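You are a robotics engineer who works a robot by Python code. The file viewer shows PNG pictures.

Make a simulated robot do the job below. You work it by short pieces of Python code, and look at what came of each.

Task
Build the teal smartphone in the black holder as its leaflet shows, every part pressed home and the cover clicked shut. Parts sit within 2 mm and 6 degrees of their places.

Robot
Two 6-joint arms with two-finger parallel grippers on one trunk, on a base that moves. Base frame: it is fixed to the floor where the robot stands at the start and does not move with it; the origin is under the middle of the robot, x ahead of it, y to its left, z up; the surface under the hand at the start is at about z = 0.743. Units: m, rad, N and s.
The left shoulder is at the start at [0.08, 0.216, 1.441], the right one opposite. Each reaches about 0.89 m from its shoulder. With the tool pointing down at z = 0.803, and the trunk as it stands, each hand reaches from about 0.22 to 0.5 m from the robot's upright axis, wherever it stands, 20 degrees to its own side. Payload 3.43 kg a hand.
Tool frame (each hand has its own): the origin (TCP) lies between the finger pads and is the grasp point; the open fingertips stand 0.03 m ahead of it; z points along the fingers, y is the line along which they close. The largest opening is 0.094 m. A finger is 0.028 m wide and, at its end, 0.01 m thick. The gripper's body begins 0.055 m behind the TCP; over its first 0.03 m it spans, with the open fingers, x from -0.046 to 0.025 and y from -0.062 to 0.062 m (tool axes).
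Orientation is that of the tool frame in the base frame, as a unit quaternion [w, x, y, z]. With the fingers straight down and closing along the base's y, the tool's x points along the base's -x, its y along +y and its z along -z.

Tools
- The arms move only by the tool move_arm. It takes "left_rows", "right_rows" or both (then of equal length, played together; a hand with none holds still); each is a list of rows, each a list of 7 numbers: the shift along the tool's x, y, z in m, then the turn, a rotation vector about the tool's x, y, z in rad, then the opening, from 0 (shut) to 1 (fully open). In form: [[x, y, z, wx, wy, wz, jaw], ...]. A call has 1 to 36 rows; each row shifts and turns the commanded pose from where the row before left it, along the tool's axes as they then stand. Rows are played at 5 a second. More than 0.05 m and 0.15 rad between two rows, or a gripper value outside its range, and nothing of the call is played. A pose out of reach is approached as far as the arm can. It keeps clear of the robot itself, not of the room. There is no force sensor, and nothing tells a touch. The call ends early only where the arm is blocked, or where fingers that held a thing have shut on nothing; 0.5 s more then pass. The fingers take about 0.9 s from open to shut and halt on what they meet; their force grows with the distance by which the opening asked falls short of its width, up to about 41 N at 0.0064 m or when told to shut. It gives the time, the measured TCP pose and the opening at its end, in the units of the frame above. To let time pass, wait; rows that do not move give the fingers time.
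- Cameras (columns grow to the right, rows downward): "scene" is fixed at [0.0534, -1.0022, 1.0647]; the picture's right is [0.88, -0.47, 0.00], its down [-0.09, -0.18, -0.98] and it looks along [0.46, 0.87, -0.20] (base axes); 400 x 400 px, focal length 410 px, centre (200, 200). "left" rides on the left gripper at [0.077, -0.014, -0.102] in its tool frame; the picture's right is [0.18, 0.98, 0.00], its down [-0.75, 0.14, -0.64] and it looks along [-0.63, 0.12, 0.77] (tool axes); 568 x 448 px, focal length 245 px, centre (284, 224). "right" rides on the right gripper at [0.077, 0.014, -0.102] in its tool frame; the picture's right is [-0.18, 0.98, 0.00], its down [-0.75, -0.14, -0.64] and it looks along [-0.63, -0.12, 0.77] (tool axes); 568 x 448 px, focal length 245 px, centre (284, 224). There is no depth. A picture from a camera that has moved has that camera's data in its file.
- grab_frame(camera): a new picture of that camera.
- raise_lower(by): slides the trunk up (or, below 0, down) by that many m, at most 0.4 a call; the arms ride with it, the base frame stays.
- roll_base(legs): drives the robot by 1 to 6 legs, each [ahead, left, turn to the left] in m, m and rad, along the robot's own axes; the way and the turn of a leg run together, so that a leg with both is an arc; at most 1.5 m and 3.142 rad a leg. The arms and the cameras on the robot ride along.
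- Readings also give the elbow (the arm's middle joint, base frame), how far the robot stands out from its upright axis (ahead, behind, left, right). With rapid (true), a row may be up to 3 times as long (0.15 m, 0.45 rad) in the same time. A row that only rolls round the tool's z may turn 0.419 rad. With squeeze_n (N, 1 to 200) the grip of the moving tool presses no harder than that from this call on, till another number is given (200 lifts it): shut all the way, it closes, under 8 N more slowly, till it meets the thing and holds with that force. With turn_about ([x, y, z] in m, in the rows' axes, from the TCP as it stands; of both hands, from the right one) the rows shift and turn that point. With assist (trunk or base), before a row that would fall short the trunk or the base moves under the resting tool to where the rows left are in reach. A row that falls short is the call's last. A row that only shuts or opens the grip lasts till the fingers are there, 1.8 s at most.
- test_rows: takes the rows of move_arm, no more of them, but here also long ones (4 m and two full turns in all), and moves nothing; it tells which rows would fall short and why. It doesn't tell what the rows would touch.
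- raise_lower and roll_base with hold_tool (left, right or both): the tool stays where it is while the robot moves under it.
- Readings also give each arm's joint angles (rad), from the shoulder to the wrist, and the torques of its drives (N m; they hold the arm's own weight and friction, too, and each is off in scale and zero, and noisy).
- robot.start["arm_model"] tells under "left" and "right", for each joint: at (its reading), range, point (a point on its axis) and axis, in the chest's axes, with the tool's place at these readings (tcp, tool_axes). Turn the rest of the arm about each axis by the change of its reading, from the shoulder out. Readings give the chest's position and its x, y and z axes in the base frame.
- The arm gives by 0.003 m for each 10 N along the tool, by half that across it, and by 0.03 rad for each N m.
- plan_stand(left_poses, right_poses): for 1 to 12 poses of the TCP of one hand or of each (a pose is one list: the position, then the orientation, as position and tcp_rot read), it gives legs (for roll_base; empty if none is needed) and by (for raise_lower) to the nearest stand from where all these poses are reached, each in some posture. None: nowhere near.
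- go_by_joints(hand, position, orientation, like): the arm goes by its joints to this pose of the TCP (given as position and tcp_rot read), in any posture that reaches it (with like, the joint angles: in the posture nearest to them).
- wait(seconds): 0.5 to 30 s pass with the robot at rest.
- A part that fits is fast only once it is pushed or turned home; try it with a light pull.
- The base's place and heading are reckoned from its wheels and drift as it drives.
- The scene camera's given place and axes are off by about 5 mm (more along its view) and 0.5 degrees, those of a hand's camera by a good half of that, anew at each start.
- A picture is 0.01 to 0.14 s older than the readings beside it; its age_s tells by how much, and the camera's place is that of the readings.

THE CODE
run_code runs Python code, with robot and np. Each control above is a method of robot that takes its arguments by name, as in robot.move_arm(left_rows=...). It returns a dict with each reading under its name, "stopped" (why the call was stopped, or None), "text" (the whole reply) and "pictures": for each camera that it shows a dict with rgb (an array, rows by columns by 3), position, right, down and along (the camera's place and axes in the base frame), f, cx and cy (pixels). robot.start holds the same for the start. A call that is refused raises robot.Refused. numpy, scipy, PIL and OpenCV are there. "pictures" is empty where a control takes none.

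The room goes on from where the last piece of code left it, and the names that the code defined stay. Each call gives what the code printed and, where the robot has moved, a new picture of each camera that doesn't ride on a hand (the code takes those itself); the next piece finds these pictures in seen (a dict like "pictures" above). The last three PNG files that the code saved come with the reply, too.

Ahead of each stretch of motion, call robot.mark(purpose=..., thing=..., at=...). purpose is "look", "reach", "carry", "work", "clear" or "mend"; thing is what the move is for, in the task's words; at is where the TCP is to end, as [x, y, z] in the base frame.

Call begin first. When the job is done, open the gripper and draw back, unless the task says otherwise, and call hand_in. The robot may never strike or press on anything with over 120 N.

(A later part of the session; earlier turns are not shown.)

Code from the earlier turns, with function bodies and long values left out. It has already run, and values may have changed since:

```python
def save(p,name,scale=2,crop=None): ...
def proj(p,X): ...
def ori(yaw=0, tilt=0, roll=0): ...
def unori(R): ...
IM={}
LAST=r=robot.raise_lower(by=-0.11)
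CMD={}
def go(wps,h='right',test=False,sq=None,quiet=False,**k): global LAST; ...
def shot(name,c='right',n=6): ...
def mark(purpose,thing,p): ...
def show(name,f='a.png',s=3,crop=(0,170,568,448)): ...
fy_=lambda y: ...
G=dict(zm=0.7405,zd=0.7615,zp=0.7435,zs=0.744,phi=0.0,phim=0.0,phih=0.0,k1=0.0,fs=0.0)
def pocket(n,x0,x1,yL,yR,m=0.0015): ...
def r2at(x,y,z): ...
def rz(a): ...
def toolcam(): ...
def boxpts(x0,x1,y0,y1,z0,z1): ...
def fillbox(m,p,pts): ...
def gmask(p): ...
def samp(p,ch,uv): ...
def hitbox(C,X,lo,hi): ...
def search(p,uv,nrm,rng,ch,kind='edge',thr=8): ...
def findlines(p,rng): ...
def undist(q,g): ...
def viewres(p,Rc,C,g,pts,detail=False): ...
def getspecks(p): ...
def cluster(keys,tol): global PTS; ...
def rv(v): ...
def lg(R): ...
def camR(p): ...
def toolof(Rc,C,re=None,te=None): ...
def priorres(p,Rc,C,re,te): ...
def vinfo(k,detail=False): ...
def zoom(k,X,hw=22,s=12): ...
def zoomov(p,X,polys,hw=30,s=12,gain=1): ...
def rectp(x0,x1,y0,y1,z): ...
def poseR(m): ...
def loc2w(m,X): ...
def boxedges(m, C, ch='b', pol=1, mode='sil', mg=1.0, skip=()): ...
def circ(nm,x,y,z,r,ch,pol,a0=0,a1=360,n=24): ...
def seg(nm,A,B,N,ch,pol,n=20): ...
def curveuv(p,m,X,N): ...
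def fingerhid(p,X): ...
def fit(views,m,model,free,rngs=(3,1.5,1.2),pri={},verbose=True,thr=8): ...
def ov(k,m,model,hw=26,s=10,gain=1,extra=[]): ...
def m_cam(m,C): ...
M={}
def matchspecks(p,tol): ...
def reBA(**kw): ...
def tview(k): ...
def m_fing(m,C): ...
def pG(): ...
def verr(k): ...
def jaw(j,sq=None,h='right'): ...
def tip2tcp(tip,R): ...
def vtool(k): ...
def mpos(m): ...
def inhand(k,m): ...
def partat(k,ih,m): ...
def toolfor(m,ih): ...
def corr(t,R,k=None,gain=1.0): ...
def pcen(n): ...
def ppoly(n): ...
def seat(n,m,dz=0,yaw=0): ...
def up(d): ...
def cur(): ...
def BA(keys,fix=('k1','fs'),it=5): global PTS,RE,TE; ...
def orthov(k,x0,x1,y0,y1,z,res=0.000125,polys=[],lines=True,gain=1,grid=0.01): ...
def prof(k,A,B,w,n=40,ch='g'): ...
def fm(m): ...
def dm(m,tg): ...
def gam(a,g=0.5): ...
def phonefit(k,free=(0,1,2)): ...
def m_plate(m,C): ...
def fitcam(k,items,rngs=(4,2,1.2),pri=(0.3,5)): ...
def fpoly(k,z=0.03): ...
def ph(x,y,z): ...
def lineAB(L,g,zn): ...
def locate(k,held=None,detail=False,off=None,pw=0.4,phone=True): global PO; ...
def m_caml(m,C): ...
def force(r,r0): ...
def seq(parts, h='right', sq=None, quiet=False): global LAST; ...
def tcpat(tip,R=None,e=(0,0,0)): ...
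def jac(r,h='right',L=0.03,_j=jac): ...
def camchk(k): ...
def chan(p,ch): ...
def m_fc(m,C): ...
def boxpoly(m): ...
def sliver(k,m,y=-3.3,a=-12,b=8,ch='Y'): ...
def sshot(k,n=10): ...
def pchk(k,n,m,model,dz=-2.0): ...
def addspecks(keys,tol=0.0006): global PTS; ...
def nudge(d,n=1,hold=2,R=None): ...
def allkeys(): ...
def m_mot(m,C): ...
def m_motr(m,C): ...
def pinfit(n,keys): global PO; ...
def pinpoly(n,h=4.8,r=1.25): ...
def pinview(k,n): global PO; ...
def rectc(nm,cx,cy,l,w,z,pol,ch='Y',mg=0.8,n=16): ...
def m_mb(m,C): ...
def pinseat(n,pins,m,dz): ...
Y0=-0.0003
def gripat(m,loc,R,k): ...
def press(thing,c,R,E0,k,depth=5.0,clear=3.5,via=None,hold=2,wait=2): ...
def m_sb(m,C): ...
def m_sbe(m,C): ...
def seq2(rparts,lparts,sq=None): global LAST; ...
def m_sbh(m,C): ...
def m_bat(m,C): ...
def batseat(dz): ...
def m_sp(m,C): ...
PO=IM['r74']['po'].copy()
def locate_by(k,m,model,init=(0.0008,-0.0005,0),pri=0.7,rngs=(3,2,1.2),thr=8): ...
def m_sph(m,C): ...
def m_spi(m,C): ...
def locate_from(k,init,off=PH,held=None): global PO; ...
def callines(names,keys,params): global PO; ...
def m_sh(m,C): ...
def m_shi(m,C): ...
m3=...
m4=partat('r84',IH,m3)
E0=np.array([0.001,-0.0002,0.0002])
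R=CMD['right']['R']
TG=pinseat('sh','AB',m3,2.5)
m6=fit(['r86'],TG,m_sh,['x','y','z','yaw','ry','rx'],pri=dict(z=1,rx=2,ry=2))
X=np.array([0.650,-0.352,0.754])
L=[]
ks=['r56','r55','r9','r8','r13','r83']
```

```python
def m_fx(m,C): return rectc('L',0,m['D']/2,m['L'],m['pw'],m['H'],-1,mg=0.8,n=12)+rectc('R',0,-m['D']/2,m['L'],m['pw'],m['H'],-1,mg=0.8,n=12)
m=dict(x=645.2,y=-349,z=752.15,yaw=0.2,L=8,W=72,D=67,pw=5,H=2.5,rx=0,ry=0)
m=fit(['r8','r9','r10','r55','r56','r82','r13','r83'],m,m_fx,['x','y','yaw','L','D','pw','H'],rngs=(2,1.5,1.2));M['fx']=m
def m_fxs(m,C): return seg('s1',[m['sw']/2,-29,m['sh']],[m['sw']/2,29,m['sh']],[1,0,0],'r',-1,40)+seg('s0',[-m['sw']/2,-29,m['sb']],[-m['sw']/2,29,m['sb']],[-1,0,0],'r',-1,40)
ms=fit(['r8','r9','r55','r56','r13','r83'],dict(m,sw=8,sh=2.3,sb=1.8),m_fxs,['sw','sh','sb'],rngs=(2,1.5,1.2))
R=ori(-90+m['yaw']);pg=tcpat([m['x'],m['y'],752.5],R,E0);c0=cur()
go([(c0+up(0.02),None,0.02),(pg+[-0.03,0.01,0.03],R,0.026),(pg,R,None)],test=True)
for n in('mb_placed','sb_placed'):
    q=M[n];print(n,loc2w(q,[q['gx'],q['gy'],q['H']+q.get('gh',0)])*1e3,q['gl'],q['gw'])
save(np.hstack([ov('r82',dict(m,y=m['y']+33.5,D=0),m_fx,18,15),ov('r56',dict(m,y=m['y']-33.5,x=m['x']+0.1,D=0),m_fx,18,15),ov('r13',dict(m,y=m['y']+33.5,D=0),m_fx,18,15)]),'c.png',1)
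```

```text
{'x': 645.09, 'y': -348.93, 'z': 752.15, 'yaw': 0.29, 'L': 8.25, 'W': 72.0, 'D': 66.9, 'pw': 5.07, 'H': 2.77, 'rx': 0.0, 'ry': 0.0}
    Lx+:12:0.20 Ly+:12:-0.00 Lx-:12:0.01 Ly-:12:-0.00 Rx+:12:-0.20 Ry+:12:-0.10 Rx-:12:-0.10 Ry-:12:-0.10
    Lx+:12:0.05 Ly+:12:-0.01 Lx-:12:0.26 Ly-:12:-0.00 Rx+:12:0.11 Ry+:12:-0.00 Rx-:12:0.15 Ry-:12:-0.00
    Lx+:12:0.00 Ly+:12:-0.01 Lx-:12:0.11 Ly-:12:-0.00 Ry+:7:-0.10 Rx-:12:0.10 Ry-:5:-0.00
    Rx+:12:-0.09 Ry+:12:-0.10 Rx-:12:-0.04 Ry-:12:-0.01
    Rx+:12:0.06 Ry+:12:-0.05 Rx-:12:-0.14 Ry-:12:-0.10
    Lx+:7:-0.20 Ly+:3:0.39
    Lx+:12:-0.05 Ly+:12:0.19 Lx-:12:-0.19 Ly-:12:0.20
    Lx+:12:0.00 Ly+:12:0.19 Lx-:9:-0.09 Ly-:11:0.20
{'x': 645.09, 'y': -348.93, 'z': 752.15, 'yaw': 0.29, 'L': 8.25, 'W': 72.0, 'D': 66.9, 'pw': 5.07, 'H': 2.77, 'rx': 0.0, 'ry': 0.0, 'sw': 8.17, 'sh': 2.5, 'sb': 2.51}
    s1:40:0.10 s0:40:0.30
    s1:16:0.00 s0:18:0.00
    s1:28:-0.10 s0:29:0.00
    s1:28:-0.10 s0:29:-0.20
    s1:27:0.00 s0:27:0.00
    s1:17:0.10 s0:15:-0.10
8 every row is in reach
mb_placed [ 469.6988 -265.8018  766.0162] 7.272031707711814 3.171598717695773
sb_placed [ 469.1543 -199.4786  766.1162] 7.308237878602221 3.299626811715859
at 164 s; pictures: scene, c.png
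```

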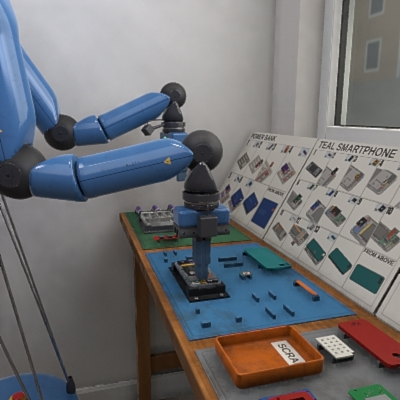

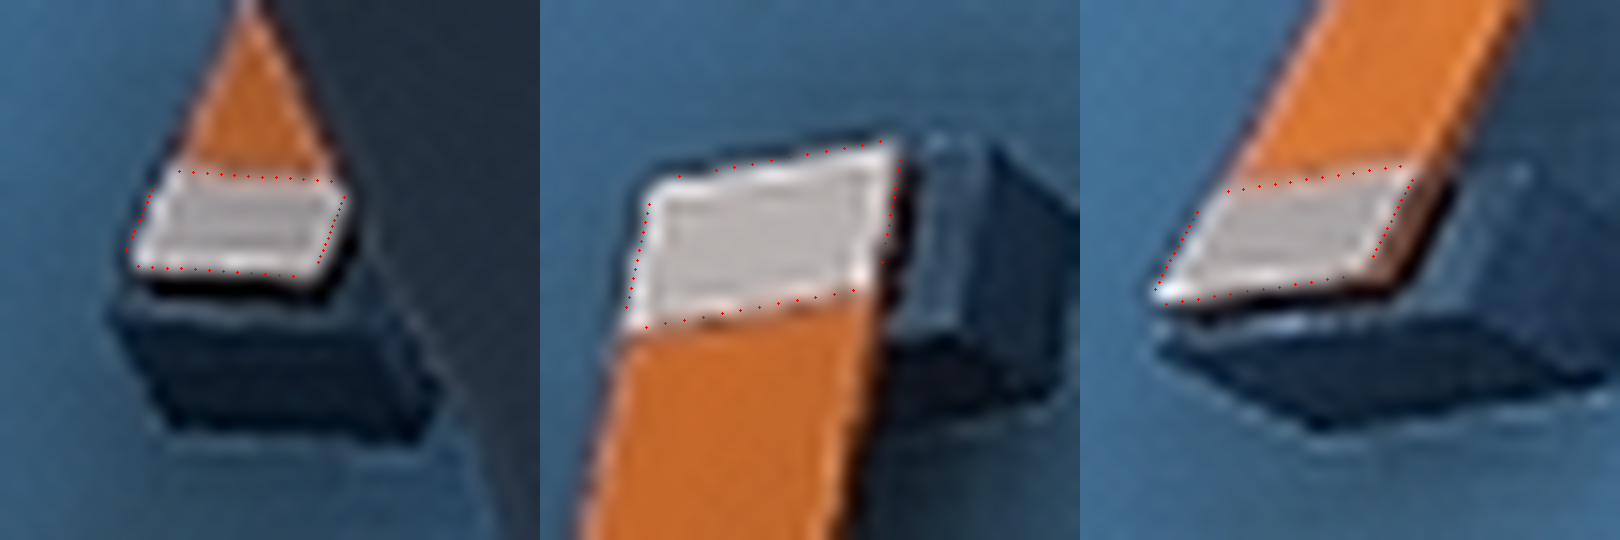

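```python
c0=cur();p1=c0+[0.004,-0.001,0.024];mark('clear','shield',p1)
seq([([(c0+up(0.009),None,None)],dict(n=1)),([(p1,None,0.026)],dict(n=2))],sq=20);LASTERR=E0.copy()
shot('r87');locate('r87',detail=True);TG=pinseat('sh','AB',m3,2.5)
m6=fit(['r87'],TG,m_sh,['x','y','z','yaw','ry','rx'],pri=dict(z=1,rx=2,ry=2));print(dm(m6,TG))
save(zoom('r87',mpos(m6),55,10),'a.png',1)
```

```text
t 165.1 stopped: None cmd [ 0.4672 -0.2793  0.8164] [-89.3  -0.    0. ] | fk-cmd mm [ 0.4 -0.2 -0.1] read-cmd [-0.1  0.2 -1.5] drot [0. 0. 0.] open 0.0262 tq [0.05, 9.76, 0.13, 7.94, 0.02, 0.05, 0.01]
r87 vis-cmd [ 0.36 -0.06 -0.66] deg [-0.18  0.09 -0.04] sc [24.1, 24.1, 24.4, 24.1, 24.0] tip [ 467.51 -279.45  785.74] PO [-0.02  0.01  6.12]
    deck_x0:95:-0.00 deck_x1:83:0.10 deck_yR:17:-0.20 mat_x1:29:0.00 mat_x0:37:0.00 nt_yL:4:-0.00 nt_yL#2:4:-0.00 specks:17:0.08
{'x': 467.07, 'y': -276.32, 'z': 775.91, 'yaw': 0.35, 'L': 50.02, 'W': 21.63, 'H': 1.18, 'ox': 3.97, 'oy': 2.76, 'ol': 31.73, 'ow': 9.79, 'h1x': 13.93, 'h1y': -6.21, 'h2x': -18.96, 'h2y': 5.77, 'hr': 1.52, 'rx': 4.86, 'ry': 0.89}
    x1:4:0.06 yL:24:-0.07 yR:13:0.02 oy+:12:0.06 ox-:16:0.00 oy-:12:-0.15
OFF x=1.73 y=4.71 z=8.98 yaw=-0.44 ry=0.89 rx=4.86
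at 165 s; pictures: scene, a.png
```

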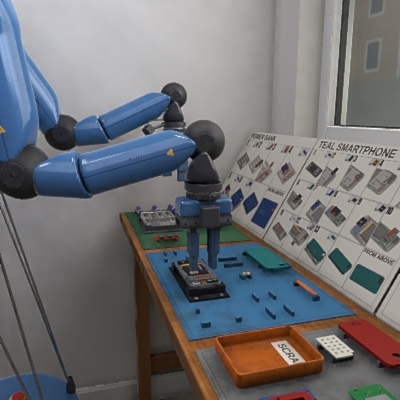

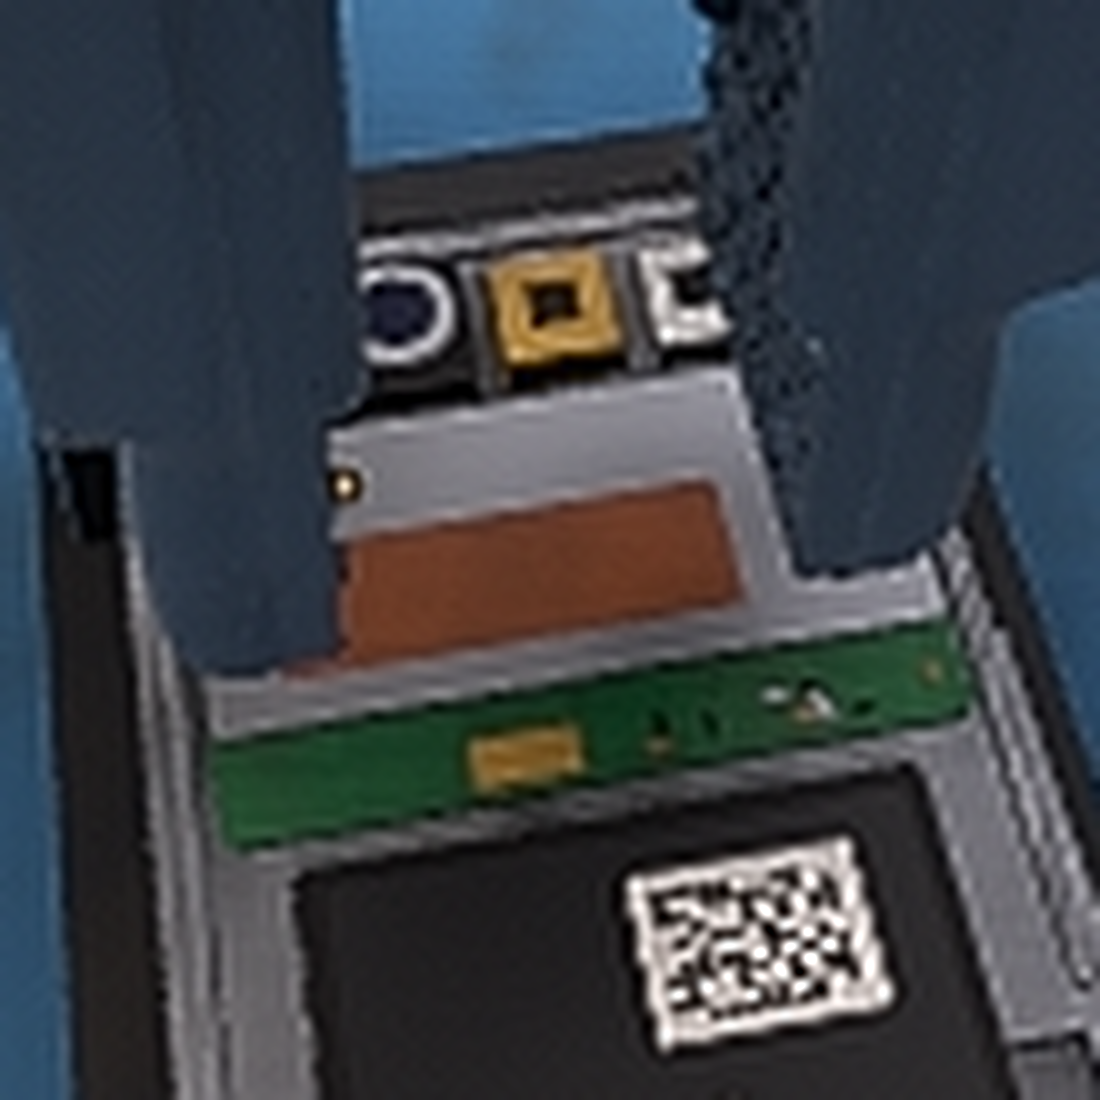

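```python
for k in('r85','r86','r87'):
    q=fit([k],dict(M['sh_placed'],rx=0,ry=0),lambda m,C:m_sh(m,C)[2:8],['z']);print(k,fm(q))
save(np.hstack([orthov(k,0.430,0.50,-0.300,-0.255,0.7682,res=0.0001,lines=False) for k in('r85','r86','r87')]),'a.png',1)
```

```text
{'x': 465.31, 'y': -280.94, 'z': 768.35, 'yaw': 0.63, 'L': 50.02, 'W': 21.63, 'H': 1.18, 'ox': 3.97, 'oy': 2.76, 'ol': 31.73, 'ow': 9.79, 'h1x': 13.93, 'h1y': -6.21, 'h2x': -18.96, 'h2y': 5.77, 'hr': 1.52, 'rx': 0.0, 'ry': 0.0}
    yL:24:0.20 yR:24:0.30 ox+:16:0.35 oy+:16:0.10 ox-:16:-0.30 oy-:16:0.05
r85 x=465.31 y=-280.94 z=768.35 yaw=0.63 ry=0.00 rx=0.00
{'x': 465.31, 'y': -280.94, 'z': 767.0, 'yaw': 0.63, 'L': 50.02, 'W': 21.63, 'H': 1.18, 'ox': 3.97, 'oy': 2.76, 'ol': 31.73, 'ow': 9.79, 'h1x': 13.93, 'h1y': -6.21, 'h2x': -18.96, 'h2y': 5.77, 'hr': 1.52, 'rx': 0.0, 'ry': 0.0}
    yL:12:0.04 yR:3:0.21 ox+:16:0.00
r86 x=465.31 y=-280.94 z=767.00 yaw=0.63 ry=0.00 rx=0.00
{'x': 465.31, 'y': -280.94, 'z': 767.25, 'yaw': 0.63, 'L': 50.02, 'W': 21.63, 'H': 1.18, 'ox': 3.97, 'oy': 2.76, 'ol': 31.73, 'ow': 9.79, 'h1x': 13.93, 'h1y': -6.21, 'h2x': -18.96, 'h2y': 5.77, 'hr': 1.52, 'rx': 0.0, 'ry': 0.0}
    yL:24:0.10 yR:13:0.20 oy+:13:-0.00 ox-:16:0.00 oy-:13:-0.10
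r87 x=465.31 y=-280.94 z=767.25 yaw=0.63 ry=0.00 rx=0.00
at 165 s; pictures: a.png
```

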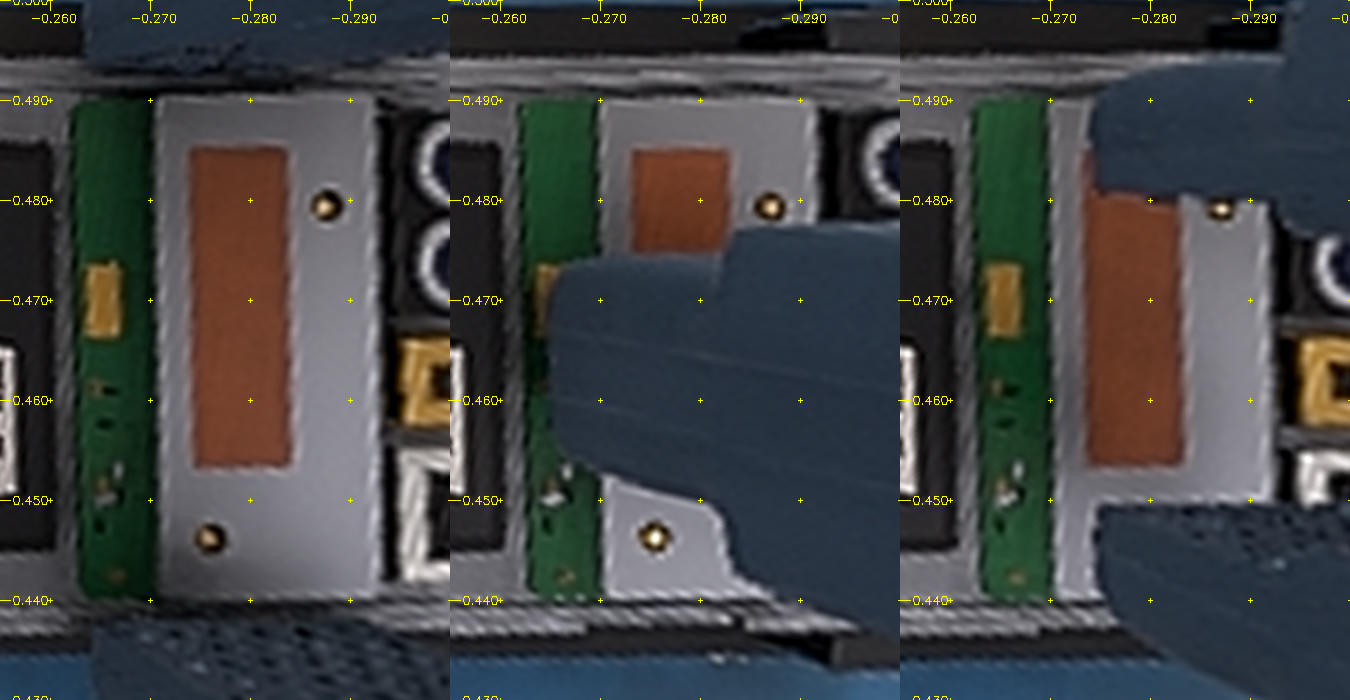

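```python
m=M['fx'];R=ori(-90+m['yaw']);E0=np.array([0.0008,-0.0002,0]);pg=tcpat([m['x'],m['y'],752.3],R,E0)-R@[0,Y0,0];c0=cur()
mark('reach','flex cable',pg)
seq([([(pg+[-0.03,0.011,0.028],R,0.024),(pg+up(0.014),R,None)],dict(v=0.035)),([(pg+up(0.005),R,None)],dict(n=2)),1]);LASTERR=E0.copy()
shot('r88');locate('r88',detail=True,phone=False)
m2=fit(['r88'],m,m_fx,['x','y','yaw']);show('r88')
```

```text
t 167.4 stopped: None cmd [ 0.6446 -0.3487  0.7873] [-89.7  -0.    0. ] | fk-cmd mm [ 1.3 -0.7  0.6] read-cmd [ 2.5 -0.6 -2. ] drot [-0.23 -0.11 -0.19] open 0.0229 tq [0.09, 20.34, 0.11, 8.36, 0.02, 0.02, 0.0]
r88 vis-cmd [ 0.84 -0.45 -0.26] deg [-0.36 -0.1  -0.17] sc [14.9, 15.0, 14.9, 14.9, 14.9] tip [ 645.48 -349.38  757.04] PO [-0.02  0.01  6.12]
    pl_x1:11:-0.20 pl_yR:68:-0.05 pl_x1#2:9:-0.30 mat_x1:25:0.00 mat_x0:11:0.10 specks:11:0.13
{'x': 645.04, 'y': -348.92, 'z': 752.15, 'yaw': 0.32, 'L': 8.25, 'W': 72.0, 'D': 66.9, 'pw': 5.07, 'H': 2.77, 'rx': 0.0, 'ry': 0.0}
    Lx+:12:0.00 Ly+:12:0.05 Lx-:12:-0.00 Ly-:12:-0.15 Rx+:12:0.05 Ry+:12:-0.30 Rx-:12:0.15 Ry-:12:0.15
at 167 s; pictures: scene, a.png
```

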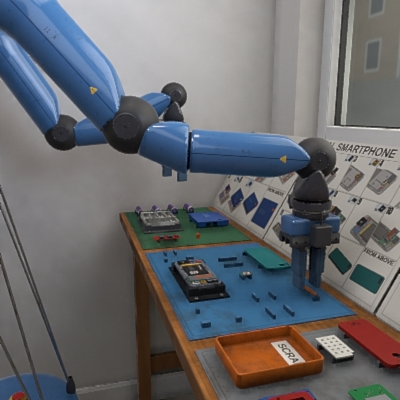

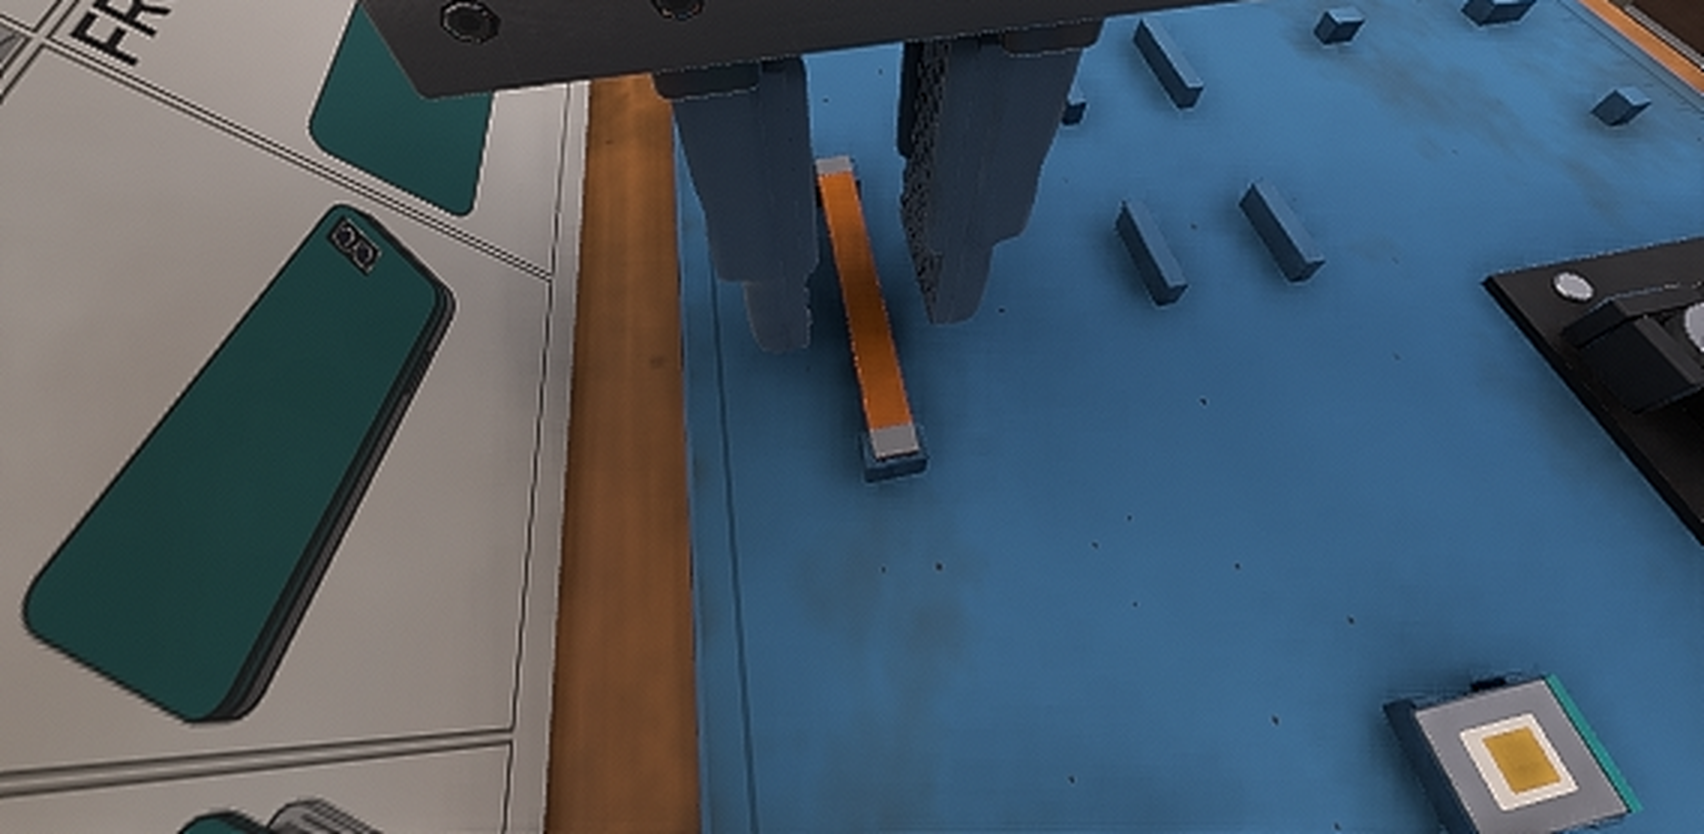

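```python
R=ori(-90+m2['yaw']+0.1);pg=gripat(m2,[0,0,-0.3],R,'r88')
seq([([(pg,R,0.016)],dict(n=2)),1]);jaw(0,sq=7)
HELD=(-.037,.037,-.005,.005,.026,.031)
shot('r89');locate('r89',detail=True,phone=False,held=HELD)
m3=fit(['r89'],m2,m_fx,['x','y','z']);show('r89');IH=inhand('r89',m2);inhand('r89',m3)
save(ov('r89',dict(m2),m_fx,70,7),'b.png',1)
```

```text
t 168.1 stopped: None cmd [ 0.6445 -0.3483  0.7821] [-89.6  -0.    0. ] | fk-cmd mm [ 0.6 -0.9  1. ] read-cmd [ 1.9 -0.7  1.9] drot [-0.14 -0.18 -0.33] open 0.018 tq [-0.04, 19.42, 0.09, 8.27, 0.03, -0.13, 0.01]
t 169.3 stopped: None cmd [ 0.6445 -0.3483  0.7821] [-89.6  -0.    0. ] | fk-cmd mm [ 0.1 -0.7  0.4] read-cmd [ 0.1 -1.5  0.1] drot [-0.23 -0.11  0.08] open 0.0071 tq [0.05, 20.4, 0.17, 7.98, 0.02, -0.01, 0.01]
r89 vis-cmd [ 0.06 -0.41  0.22] deg [-0.4  -0.07  0.1 ] sc [16.0, 16.0, 15.7, 16.3, 16.0] tip [ 644.55 -348.88  752.33] PO [-0.02  0.01  6.12]
    pl_x1:7:-0.10 pl_yR:61:-0.00 pl_x1#2:9:-0.30 mat_x1:36:0.10 mat_x0:5:-0.00 specks:12:0.11
{'x': 644.32, 'y': -348.52, 'z': 753.0, 'yaw': 0.32, 'L': 8.25, 'W': 72.0, 'D': 66.9, 'pw': 5.07, 'H': 2.77, 'rx': 0.0, 'ry': 0.0}
    Lx+:12:-0.10 Ly+:12:0.09 Lx-:12:-0.11 Ly-:12:0.16
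inhand mm [-0.03  0.49 30.18] ypr [89.8   0.07  0.4 ]
inhand mm [ 0.36 -0.23 29.33] ypr [89.8   0.07  0.4 ]
at 169 s; pictures: scene, a.png, b.png
```

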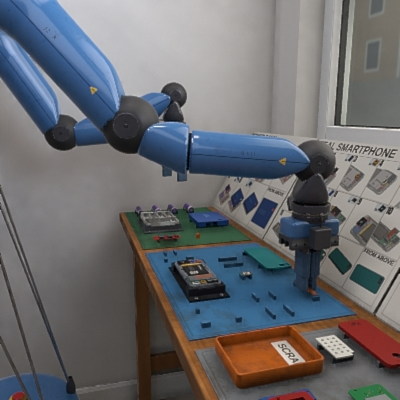

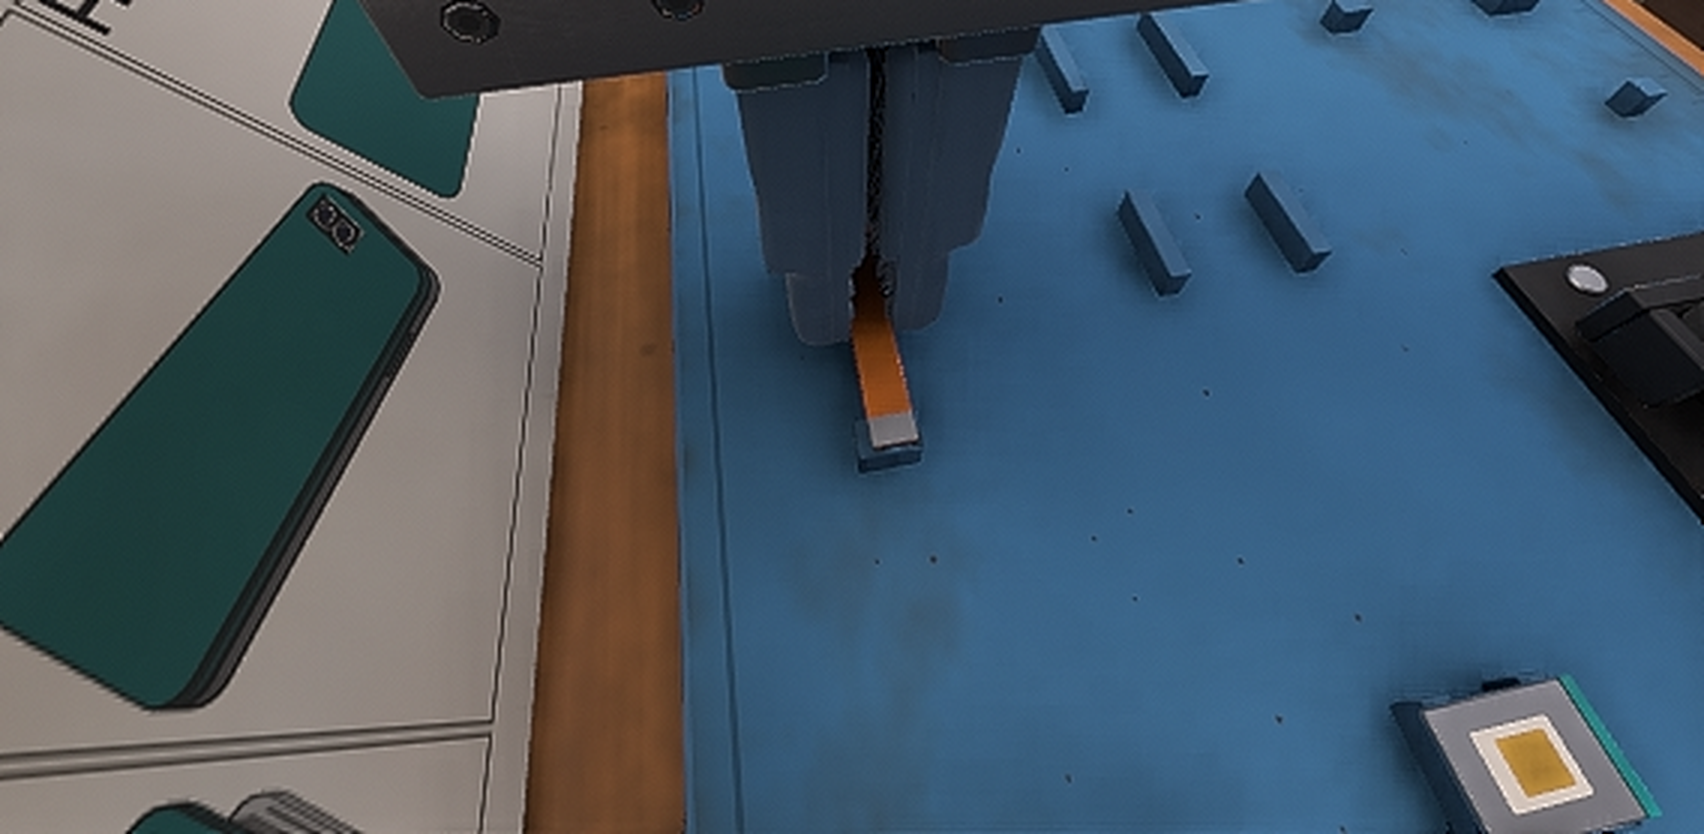

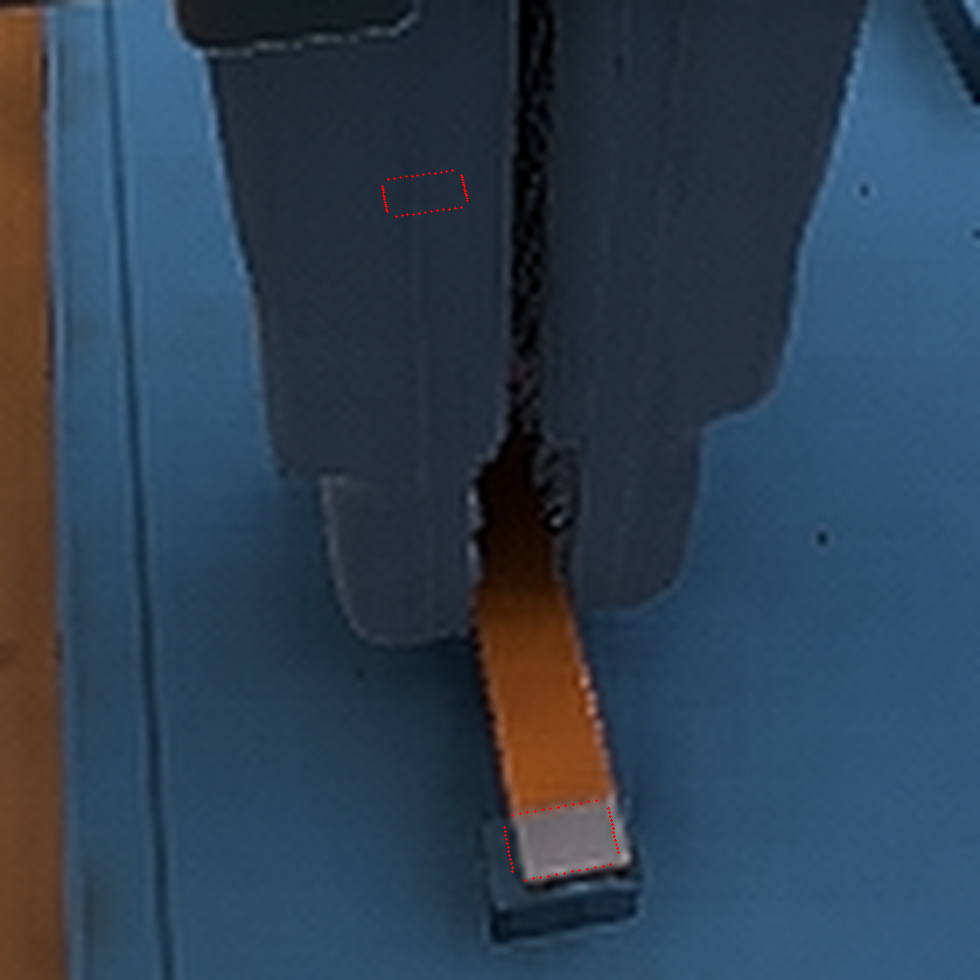

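```python
m3=fit(['r89'],dict(m2,yaw=m2['yaw']+0.2),m_fx,['x','y']);IH=inhand('r89',m3)
def m_g(m,C): return rectc('g',0,0,m['L'],m['W'],0,-1,mg=0.6,n=12)
def golds(k):
    o=[]
    for c in([469.7,-265.8],[469.15,-199.5]):
        q=fit([k],dict(x=c[0],y=c[1],z=766.05,yaw=0.7,L=7.3,W=3.25),m_g,['x','y'],verbose=False,rngs=(1.5,1.2));o.append([q['x'],q['y']])
    return np.array(o)
for k in('r83','r85','r87'): print(k,golds(k).round(2).tolist())
GD=golds('r87');gc=GD.mean(0);gyaw=np.degrees(np.arctan2(GD[0,0]-GD[1,0],GD[1,1]-GD[0,1]));print(gc,gyaw,np.degrees(G['phi']+PO[2]))
TG=dict(m3,x=gc[0],y=gc[1],z=765.63,yaw=gyaw,rx=0,ry=0)
p1,R=toolfor(dict(TG,z=770.0),IH);print(p1,unori(R));E0=np.array([0.0008,-0.0002,0.0002]);p1=p1-E0
R=ori(unori(R)[0],unori(R)[1]*0.6)
mark('carry','flex cable',p1-up(0.003));c0=cur()
seq([([(c0+up(0.008),None,None)],dict(n=2)),([(c0+[-0.025,0.016,0.032],None,None),(p1+[0.035,-0.022,0.018],R,None),(p1+up(0.009),R,None)],dict(v=0.033)),([(p1,R,None)],dict(n=2)),2]);LASTERR=E0.copy()
shot('r90');locate('r90',held=HELD,detail=True)
m4=partat('r90',IH,m3);m5=fit(['r90'],m4,m_fx,['x','y']);print(dm(m4,TG));print(dm(m5,TG))
show('r90');save(ov('r90',m5,m_fx,70,7),'b.png',1)
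```

```text
{'x': 644.34, 'y': -348.81, 'z': 752.15, 'yaw': 0.52, 'L': 8.25, 'W': 72.0, 'D': 66.9, 'pw': 5.07, 'H': 2.77, 'rx': 0.0, 'ry': 0.0}
    Lx+:12:-0.04 Ly+:12:0.10 Lx-:12:-0.01 Ly-:12:0.20
inhand mm [ 0.07 -0.21 30.18] ypr [90.    0.06  0.4 ]
r83 [[469.76, -266.29], [469.36, -199.75]]
r85 [[469.76, -266.37], [469.29, -199.78]]
r87 [[469.85, -266.25], [469.38, -199.71]]
[ 469.6166 -232.9773] 0.4006582072710636 0.7040074708351138
[ 0.4698 -0.2328  0.8002] [-89.6028   0.3968   0.0639]
t 172.2 stopped: None cmd [ 0.469  -0.2326  0.8   ] [-89.6   0.2   0. ] | fk-cmd mm [ 0.2  0.  -0.1] read-cmd [ 2.1 -0.1 -2.5] drot [ 0.   -0.1   0.11] open 0.0071 tq [0.05, 8.83, 0.07, 8.74, 0.03, 0.01, 0.0]
r90 vis-cmd [ 1.02 -0.31  0.21] deg [-0.02 -0.03  0.12] sc [24.1, 24.1, 24.1, 24.1, 24.2] tip [ 470.03 -233.09  770.19] PO [-0.   -0.04  6.12]
    deck_x0:45:-0.00 deck_x1:34:0.05 pl_x0:10:-0.20 pl_yL:86:0.10 pl_x1#3:9:-0.10 mat_x1:22:0.00 mat_x0:23:0.10 nt_yL#2:4:0.10 specks:16:0.11
{'x': 469.87, 'y': -233.11, 'z': 770.01, 'yaw': 0.52, 'L': 8.25, 'W': 72.0, 'D': 66.9, 'pw': 5.07, 'H': 2.77, 'rx': 0.14, 'ry': 0.04}
    Lx+:12:0.10 Ly+:12:0.14 Lx-:12:0.00 Ly-:12:0.26
OFF x=0.20 y=-0.04 z=4.38 yaw=0.12 ry=0.04 rx=0.14
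OFF x=0.25 y=-0.14 z=4.38 yaw=0.12 ry=0.04 rx=0.14
at 172 s; pictures: scene, a.png, b.png
```

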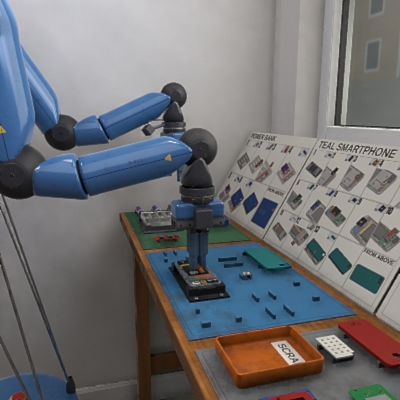

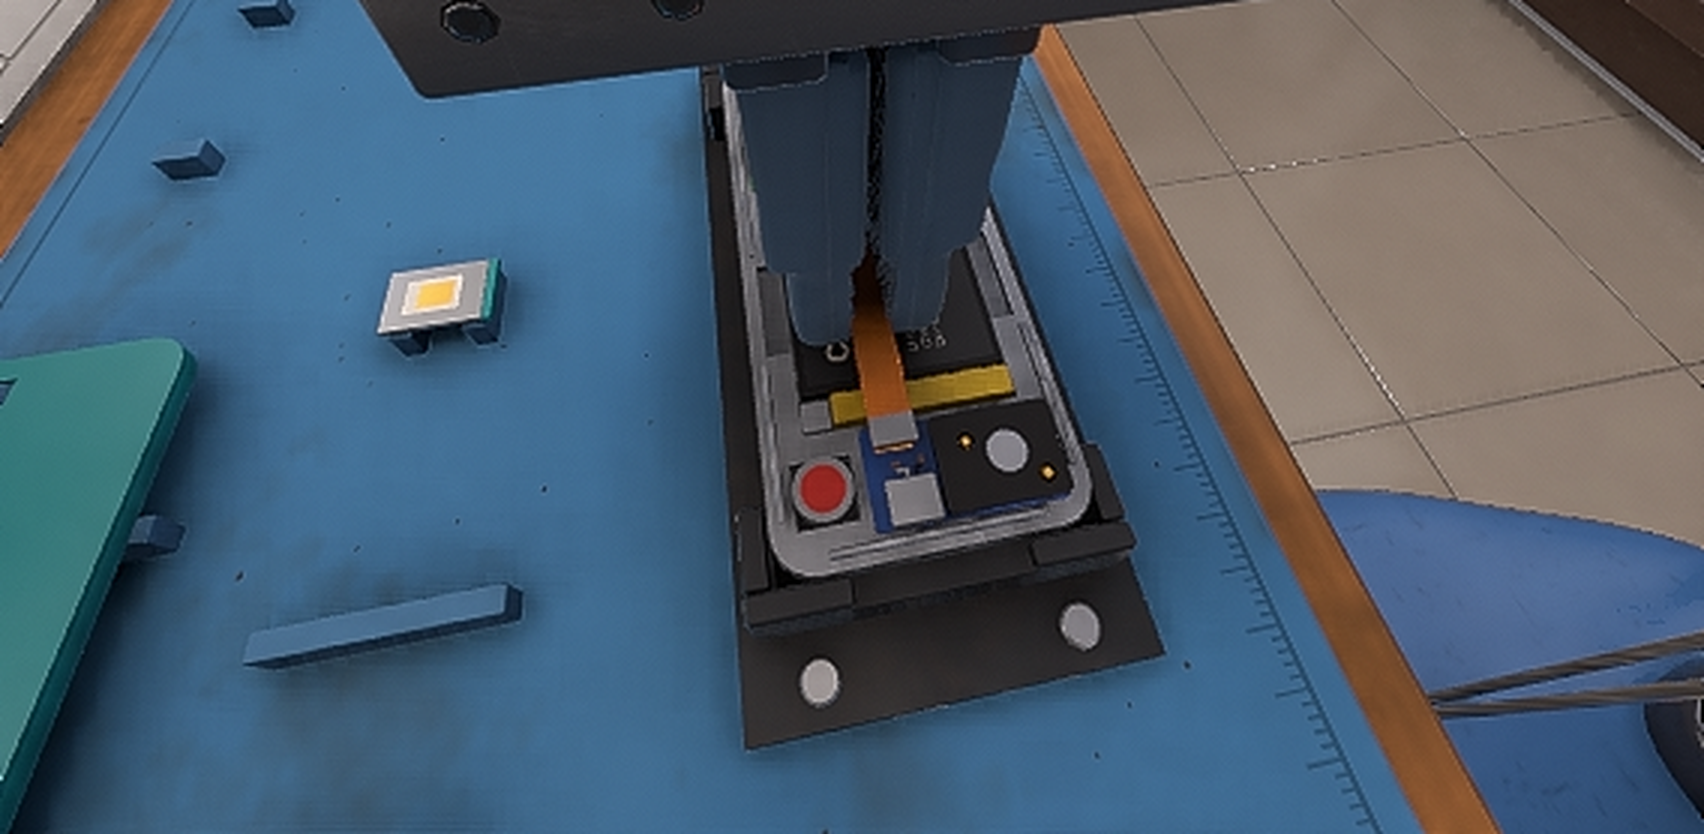

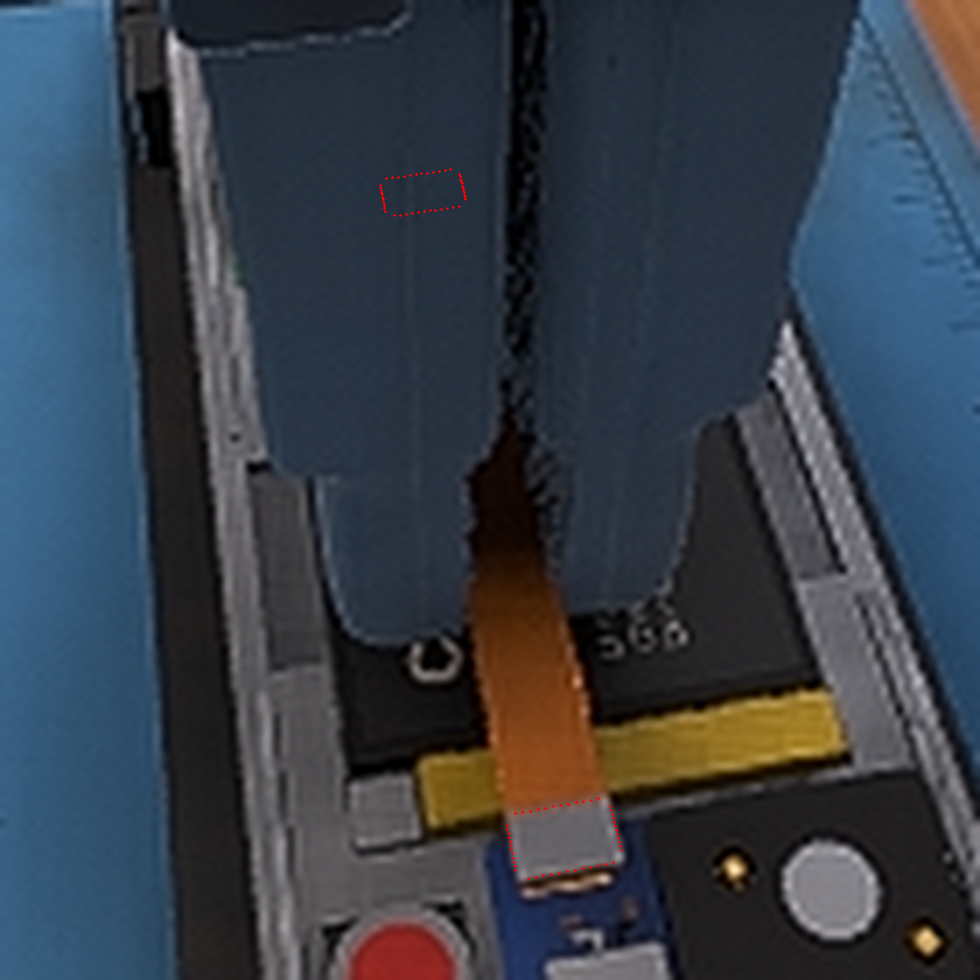

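```python
r0=LAST;nudge([-0.3,0.25,-3.4],n=2,hold=2);print(force(LAST,r0))
shot('r91');locate('r91',held=HELD,detail=True)
m4=partat('r91',IH,m3);m5=fit(['r91'],m4,m_fx,['x','y']);print(dm(m4,TG));print(dm(m5,TG))
save(ov('r91',m4,m_fx,70,9),'b.png',1)
```

```text
t 173.1 stopped: None cmd [ 0.4687 -0.2324  0.7966] [-89.6   0.2   0. ] | fk-cmd mm [ 0.5 -0.2  0.4] read-cmd [ 1.1 -0.5 -0.9] drot [ 0.   -0.1   0.11] open 0.0071 tq [0.15, 9.38, 0.18, 7.65, 0.07, -0.02, 0.0]
[-0.2 -0.1  1.9]
r91 vis-cmd [ 0.85 -0.34  0.34] deg [-0.05  0.    0.11] sc [22.9, 22.8, 22.9, 22.8, 22.8] tip [ 469.55 -232.88  766.92] PO [ 0.02 -0.04  6.01]
    deck_x0:44:-0.00 deck_x1:32:0.10 pl_x0:9:-0.10 pl_yL:86:0.10 pl_x1#3:9:-0.10 mat_x1:20:0.00 mat_x0:24:0.10 nt_yL#2:4:-0.00 specks:14:0.11
{'x': 469.33, 'y': -232.82, 'z': 766.74, 'yaw': 0.51, 'L': 8.25, 'W': 72.0, 'D': 66.9, 'pw': 5.07, 'H': 2.77, 'rx': 0.11, 'ry': 0.07}
    Lx+:12:0.05 Ly+:12:0.15 Lx-:12:0.10 Ly-:12:0.40
OFF x=-0.28 y=0.17 z=1.11 yaw=0.11 ry=0.07 rx=0.11
OFF x=-0.29 y=0.16 z=1.11 yaw=0.11 ry=0.07 rx=0.11
at 173 s; pictures: scene, b.png
```

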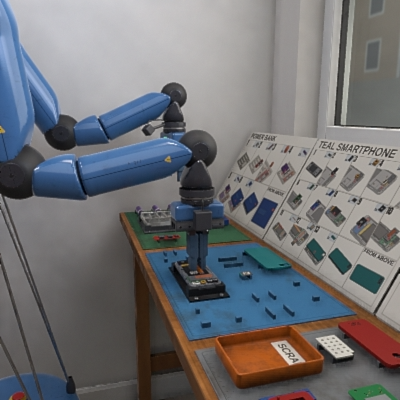

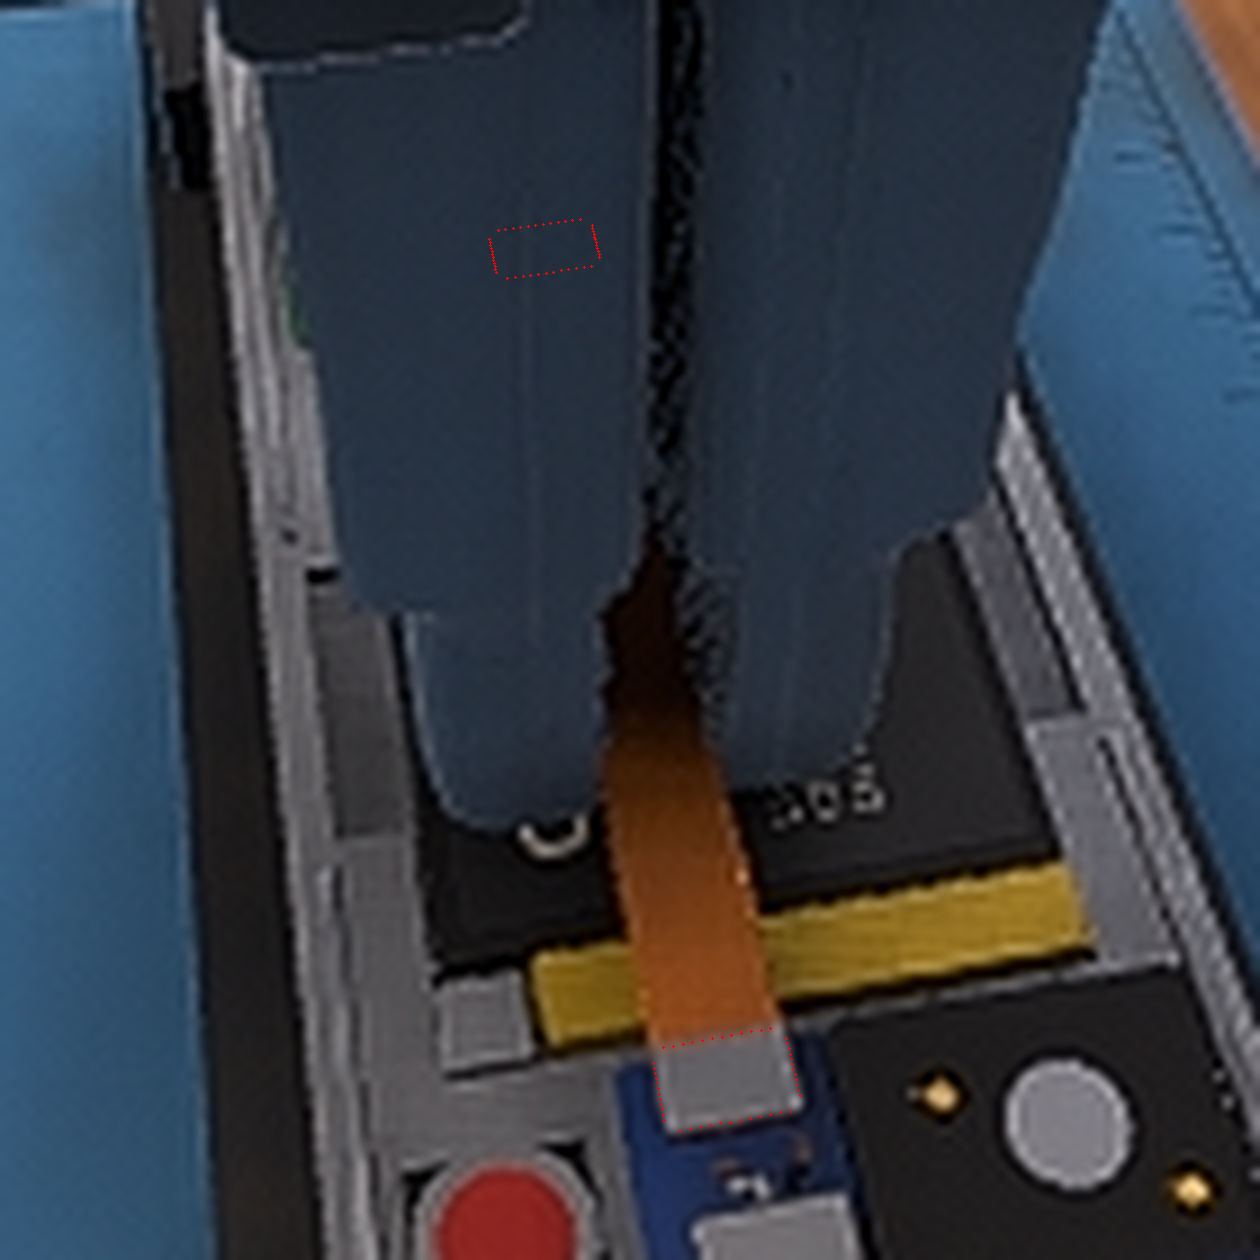

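```python
mark('clear','flex cable',cur());seq([([(None,None,0.012)],dict(n=1)),([(cur()+up(0.0012),None,0.022)],dict(n=1))],sq=20)
shot('r92');locate('r92',held=HELD,detail=True)
m5=fit(['r92'],m4,m_fx,['x','y','z','yaw']);print(dm(m5,TG))
m5b=fit(['r92'],m4,m_fx,['x','z','yaw','rx']);print(dm(m5b,TG))
save(ov('r92',m5,m_fx,70,9),'b.png',1)
```

```text
t 174.0 stopped: None cmd [ 0.4687 -0.2324  0.7978] [-89.6   0.2   0. ] | fk-cmd mm [ 0.7 -0.2 -0.1] read-cmd [ 0.4  0.5 -0.6] drot [ 0.08 -0.02  0.11] open 0.0218 tq [0.03, 9.2, 0.09, 8.55, -0.01, -0.02, 0.02]
r92 vis-cmd [ 1.04 -0.37 -0.34] deg [0.03 0.06 0.12] sc [21.6, 21.6, 21.7, 21.8, 21.8] tip [ 469.71 -232.87  767.43] PO [-0.07 -0.04  6.18]
    deck_x0:39:-0.00 deck_x1:24:0.00 pl_x0:9:-0.10 pl_yL:86:-0.00 pl_x1#3:9:-0.10 mat_x1:20:0.00 mat_x0:23:0.10 specks:13:0.10
{'x': 469.23, 'y': -232.85, 'z': 766.66, 'yaw': 0.27, 'L': 8.25, 'W': 72.0, 'D': 66.9, 'pw': 5.07, 'H': 2.77, 'rx': 0.11, 'ry': 0.07}
    Lx+:12:0.01 Ly+:12:0.05 Lx-:12:-0.01 Ly-:9:0.10 Rx+:12:0.10 Ry+:12:-0.21 Rx-:12:0.05 Ry-:11:-0.29
OFF x=-0.39 y=0.12 z=1.03 yaw=-0.13 ry=0.07 rx=0.11
{'x': 469.24, 'y': -232.81, 'z': 766.74, 'yaw': 0.26, 'L': 8.25, 'W': 72.0, 'D': 66.9, 'pw': 5.07, 'H': 2.77, 'rx': 0.18, 'ry': 0.07}
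    Lx+:12:-0.00 Ly+:12:0.10 Lx-:12:0.00 Ly-:9:0.10 Rx+:12:0.09 Ry+:12:-0.20 Rx-:12:0.06 Ry-:11:-0.30
OFF x=-0.38 y=0.17 z=1.11 yaw=-0.14 ry=0.07 rx=0.18
at 174 s; pictures: scene, b.png
```

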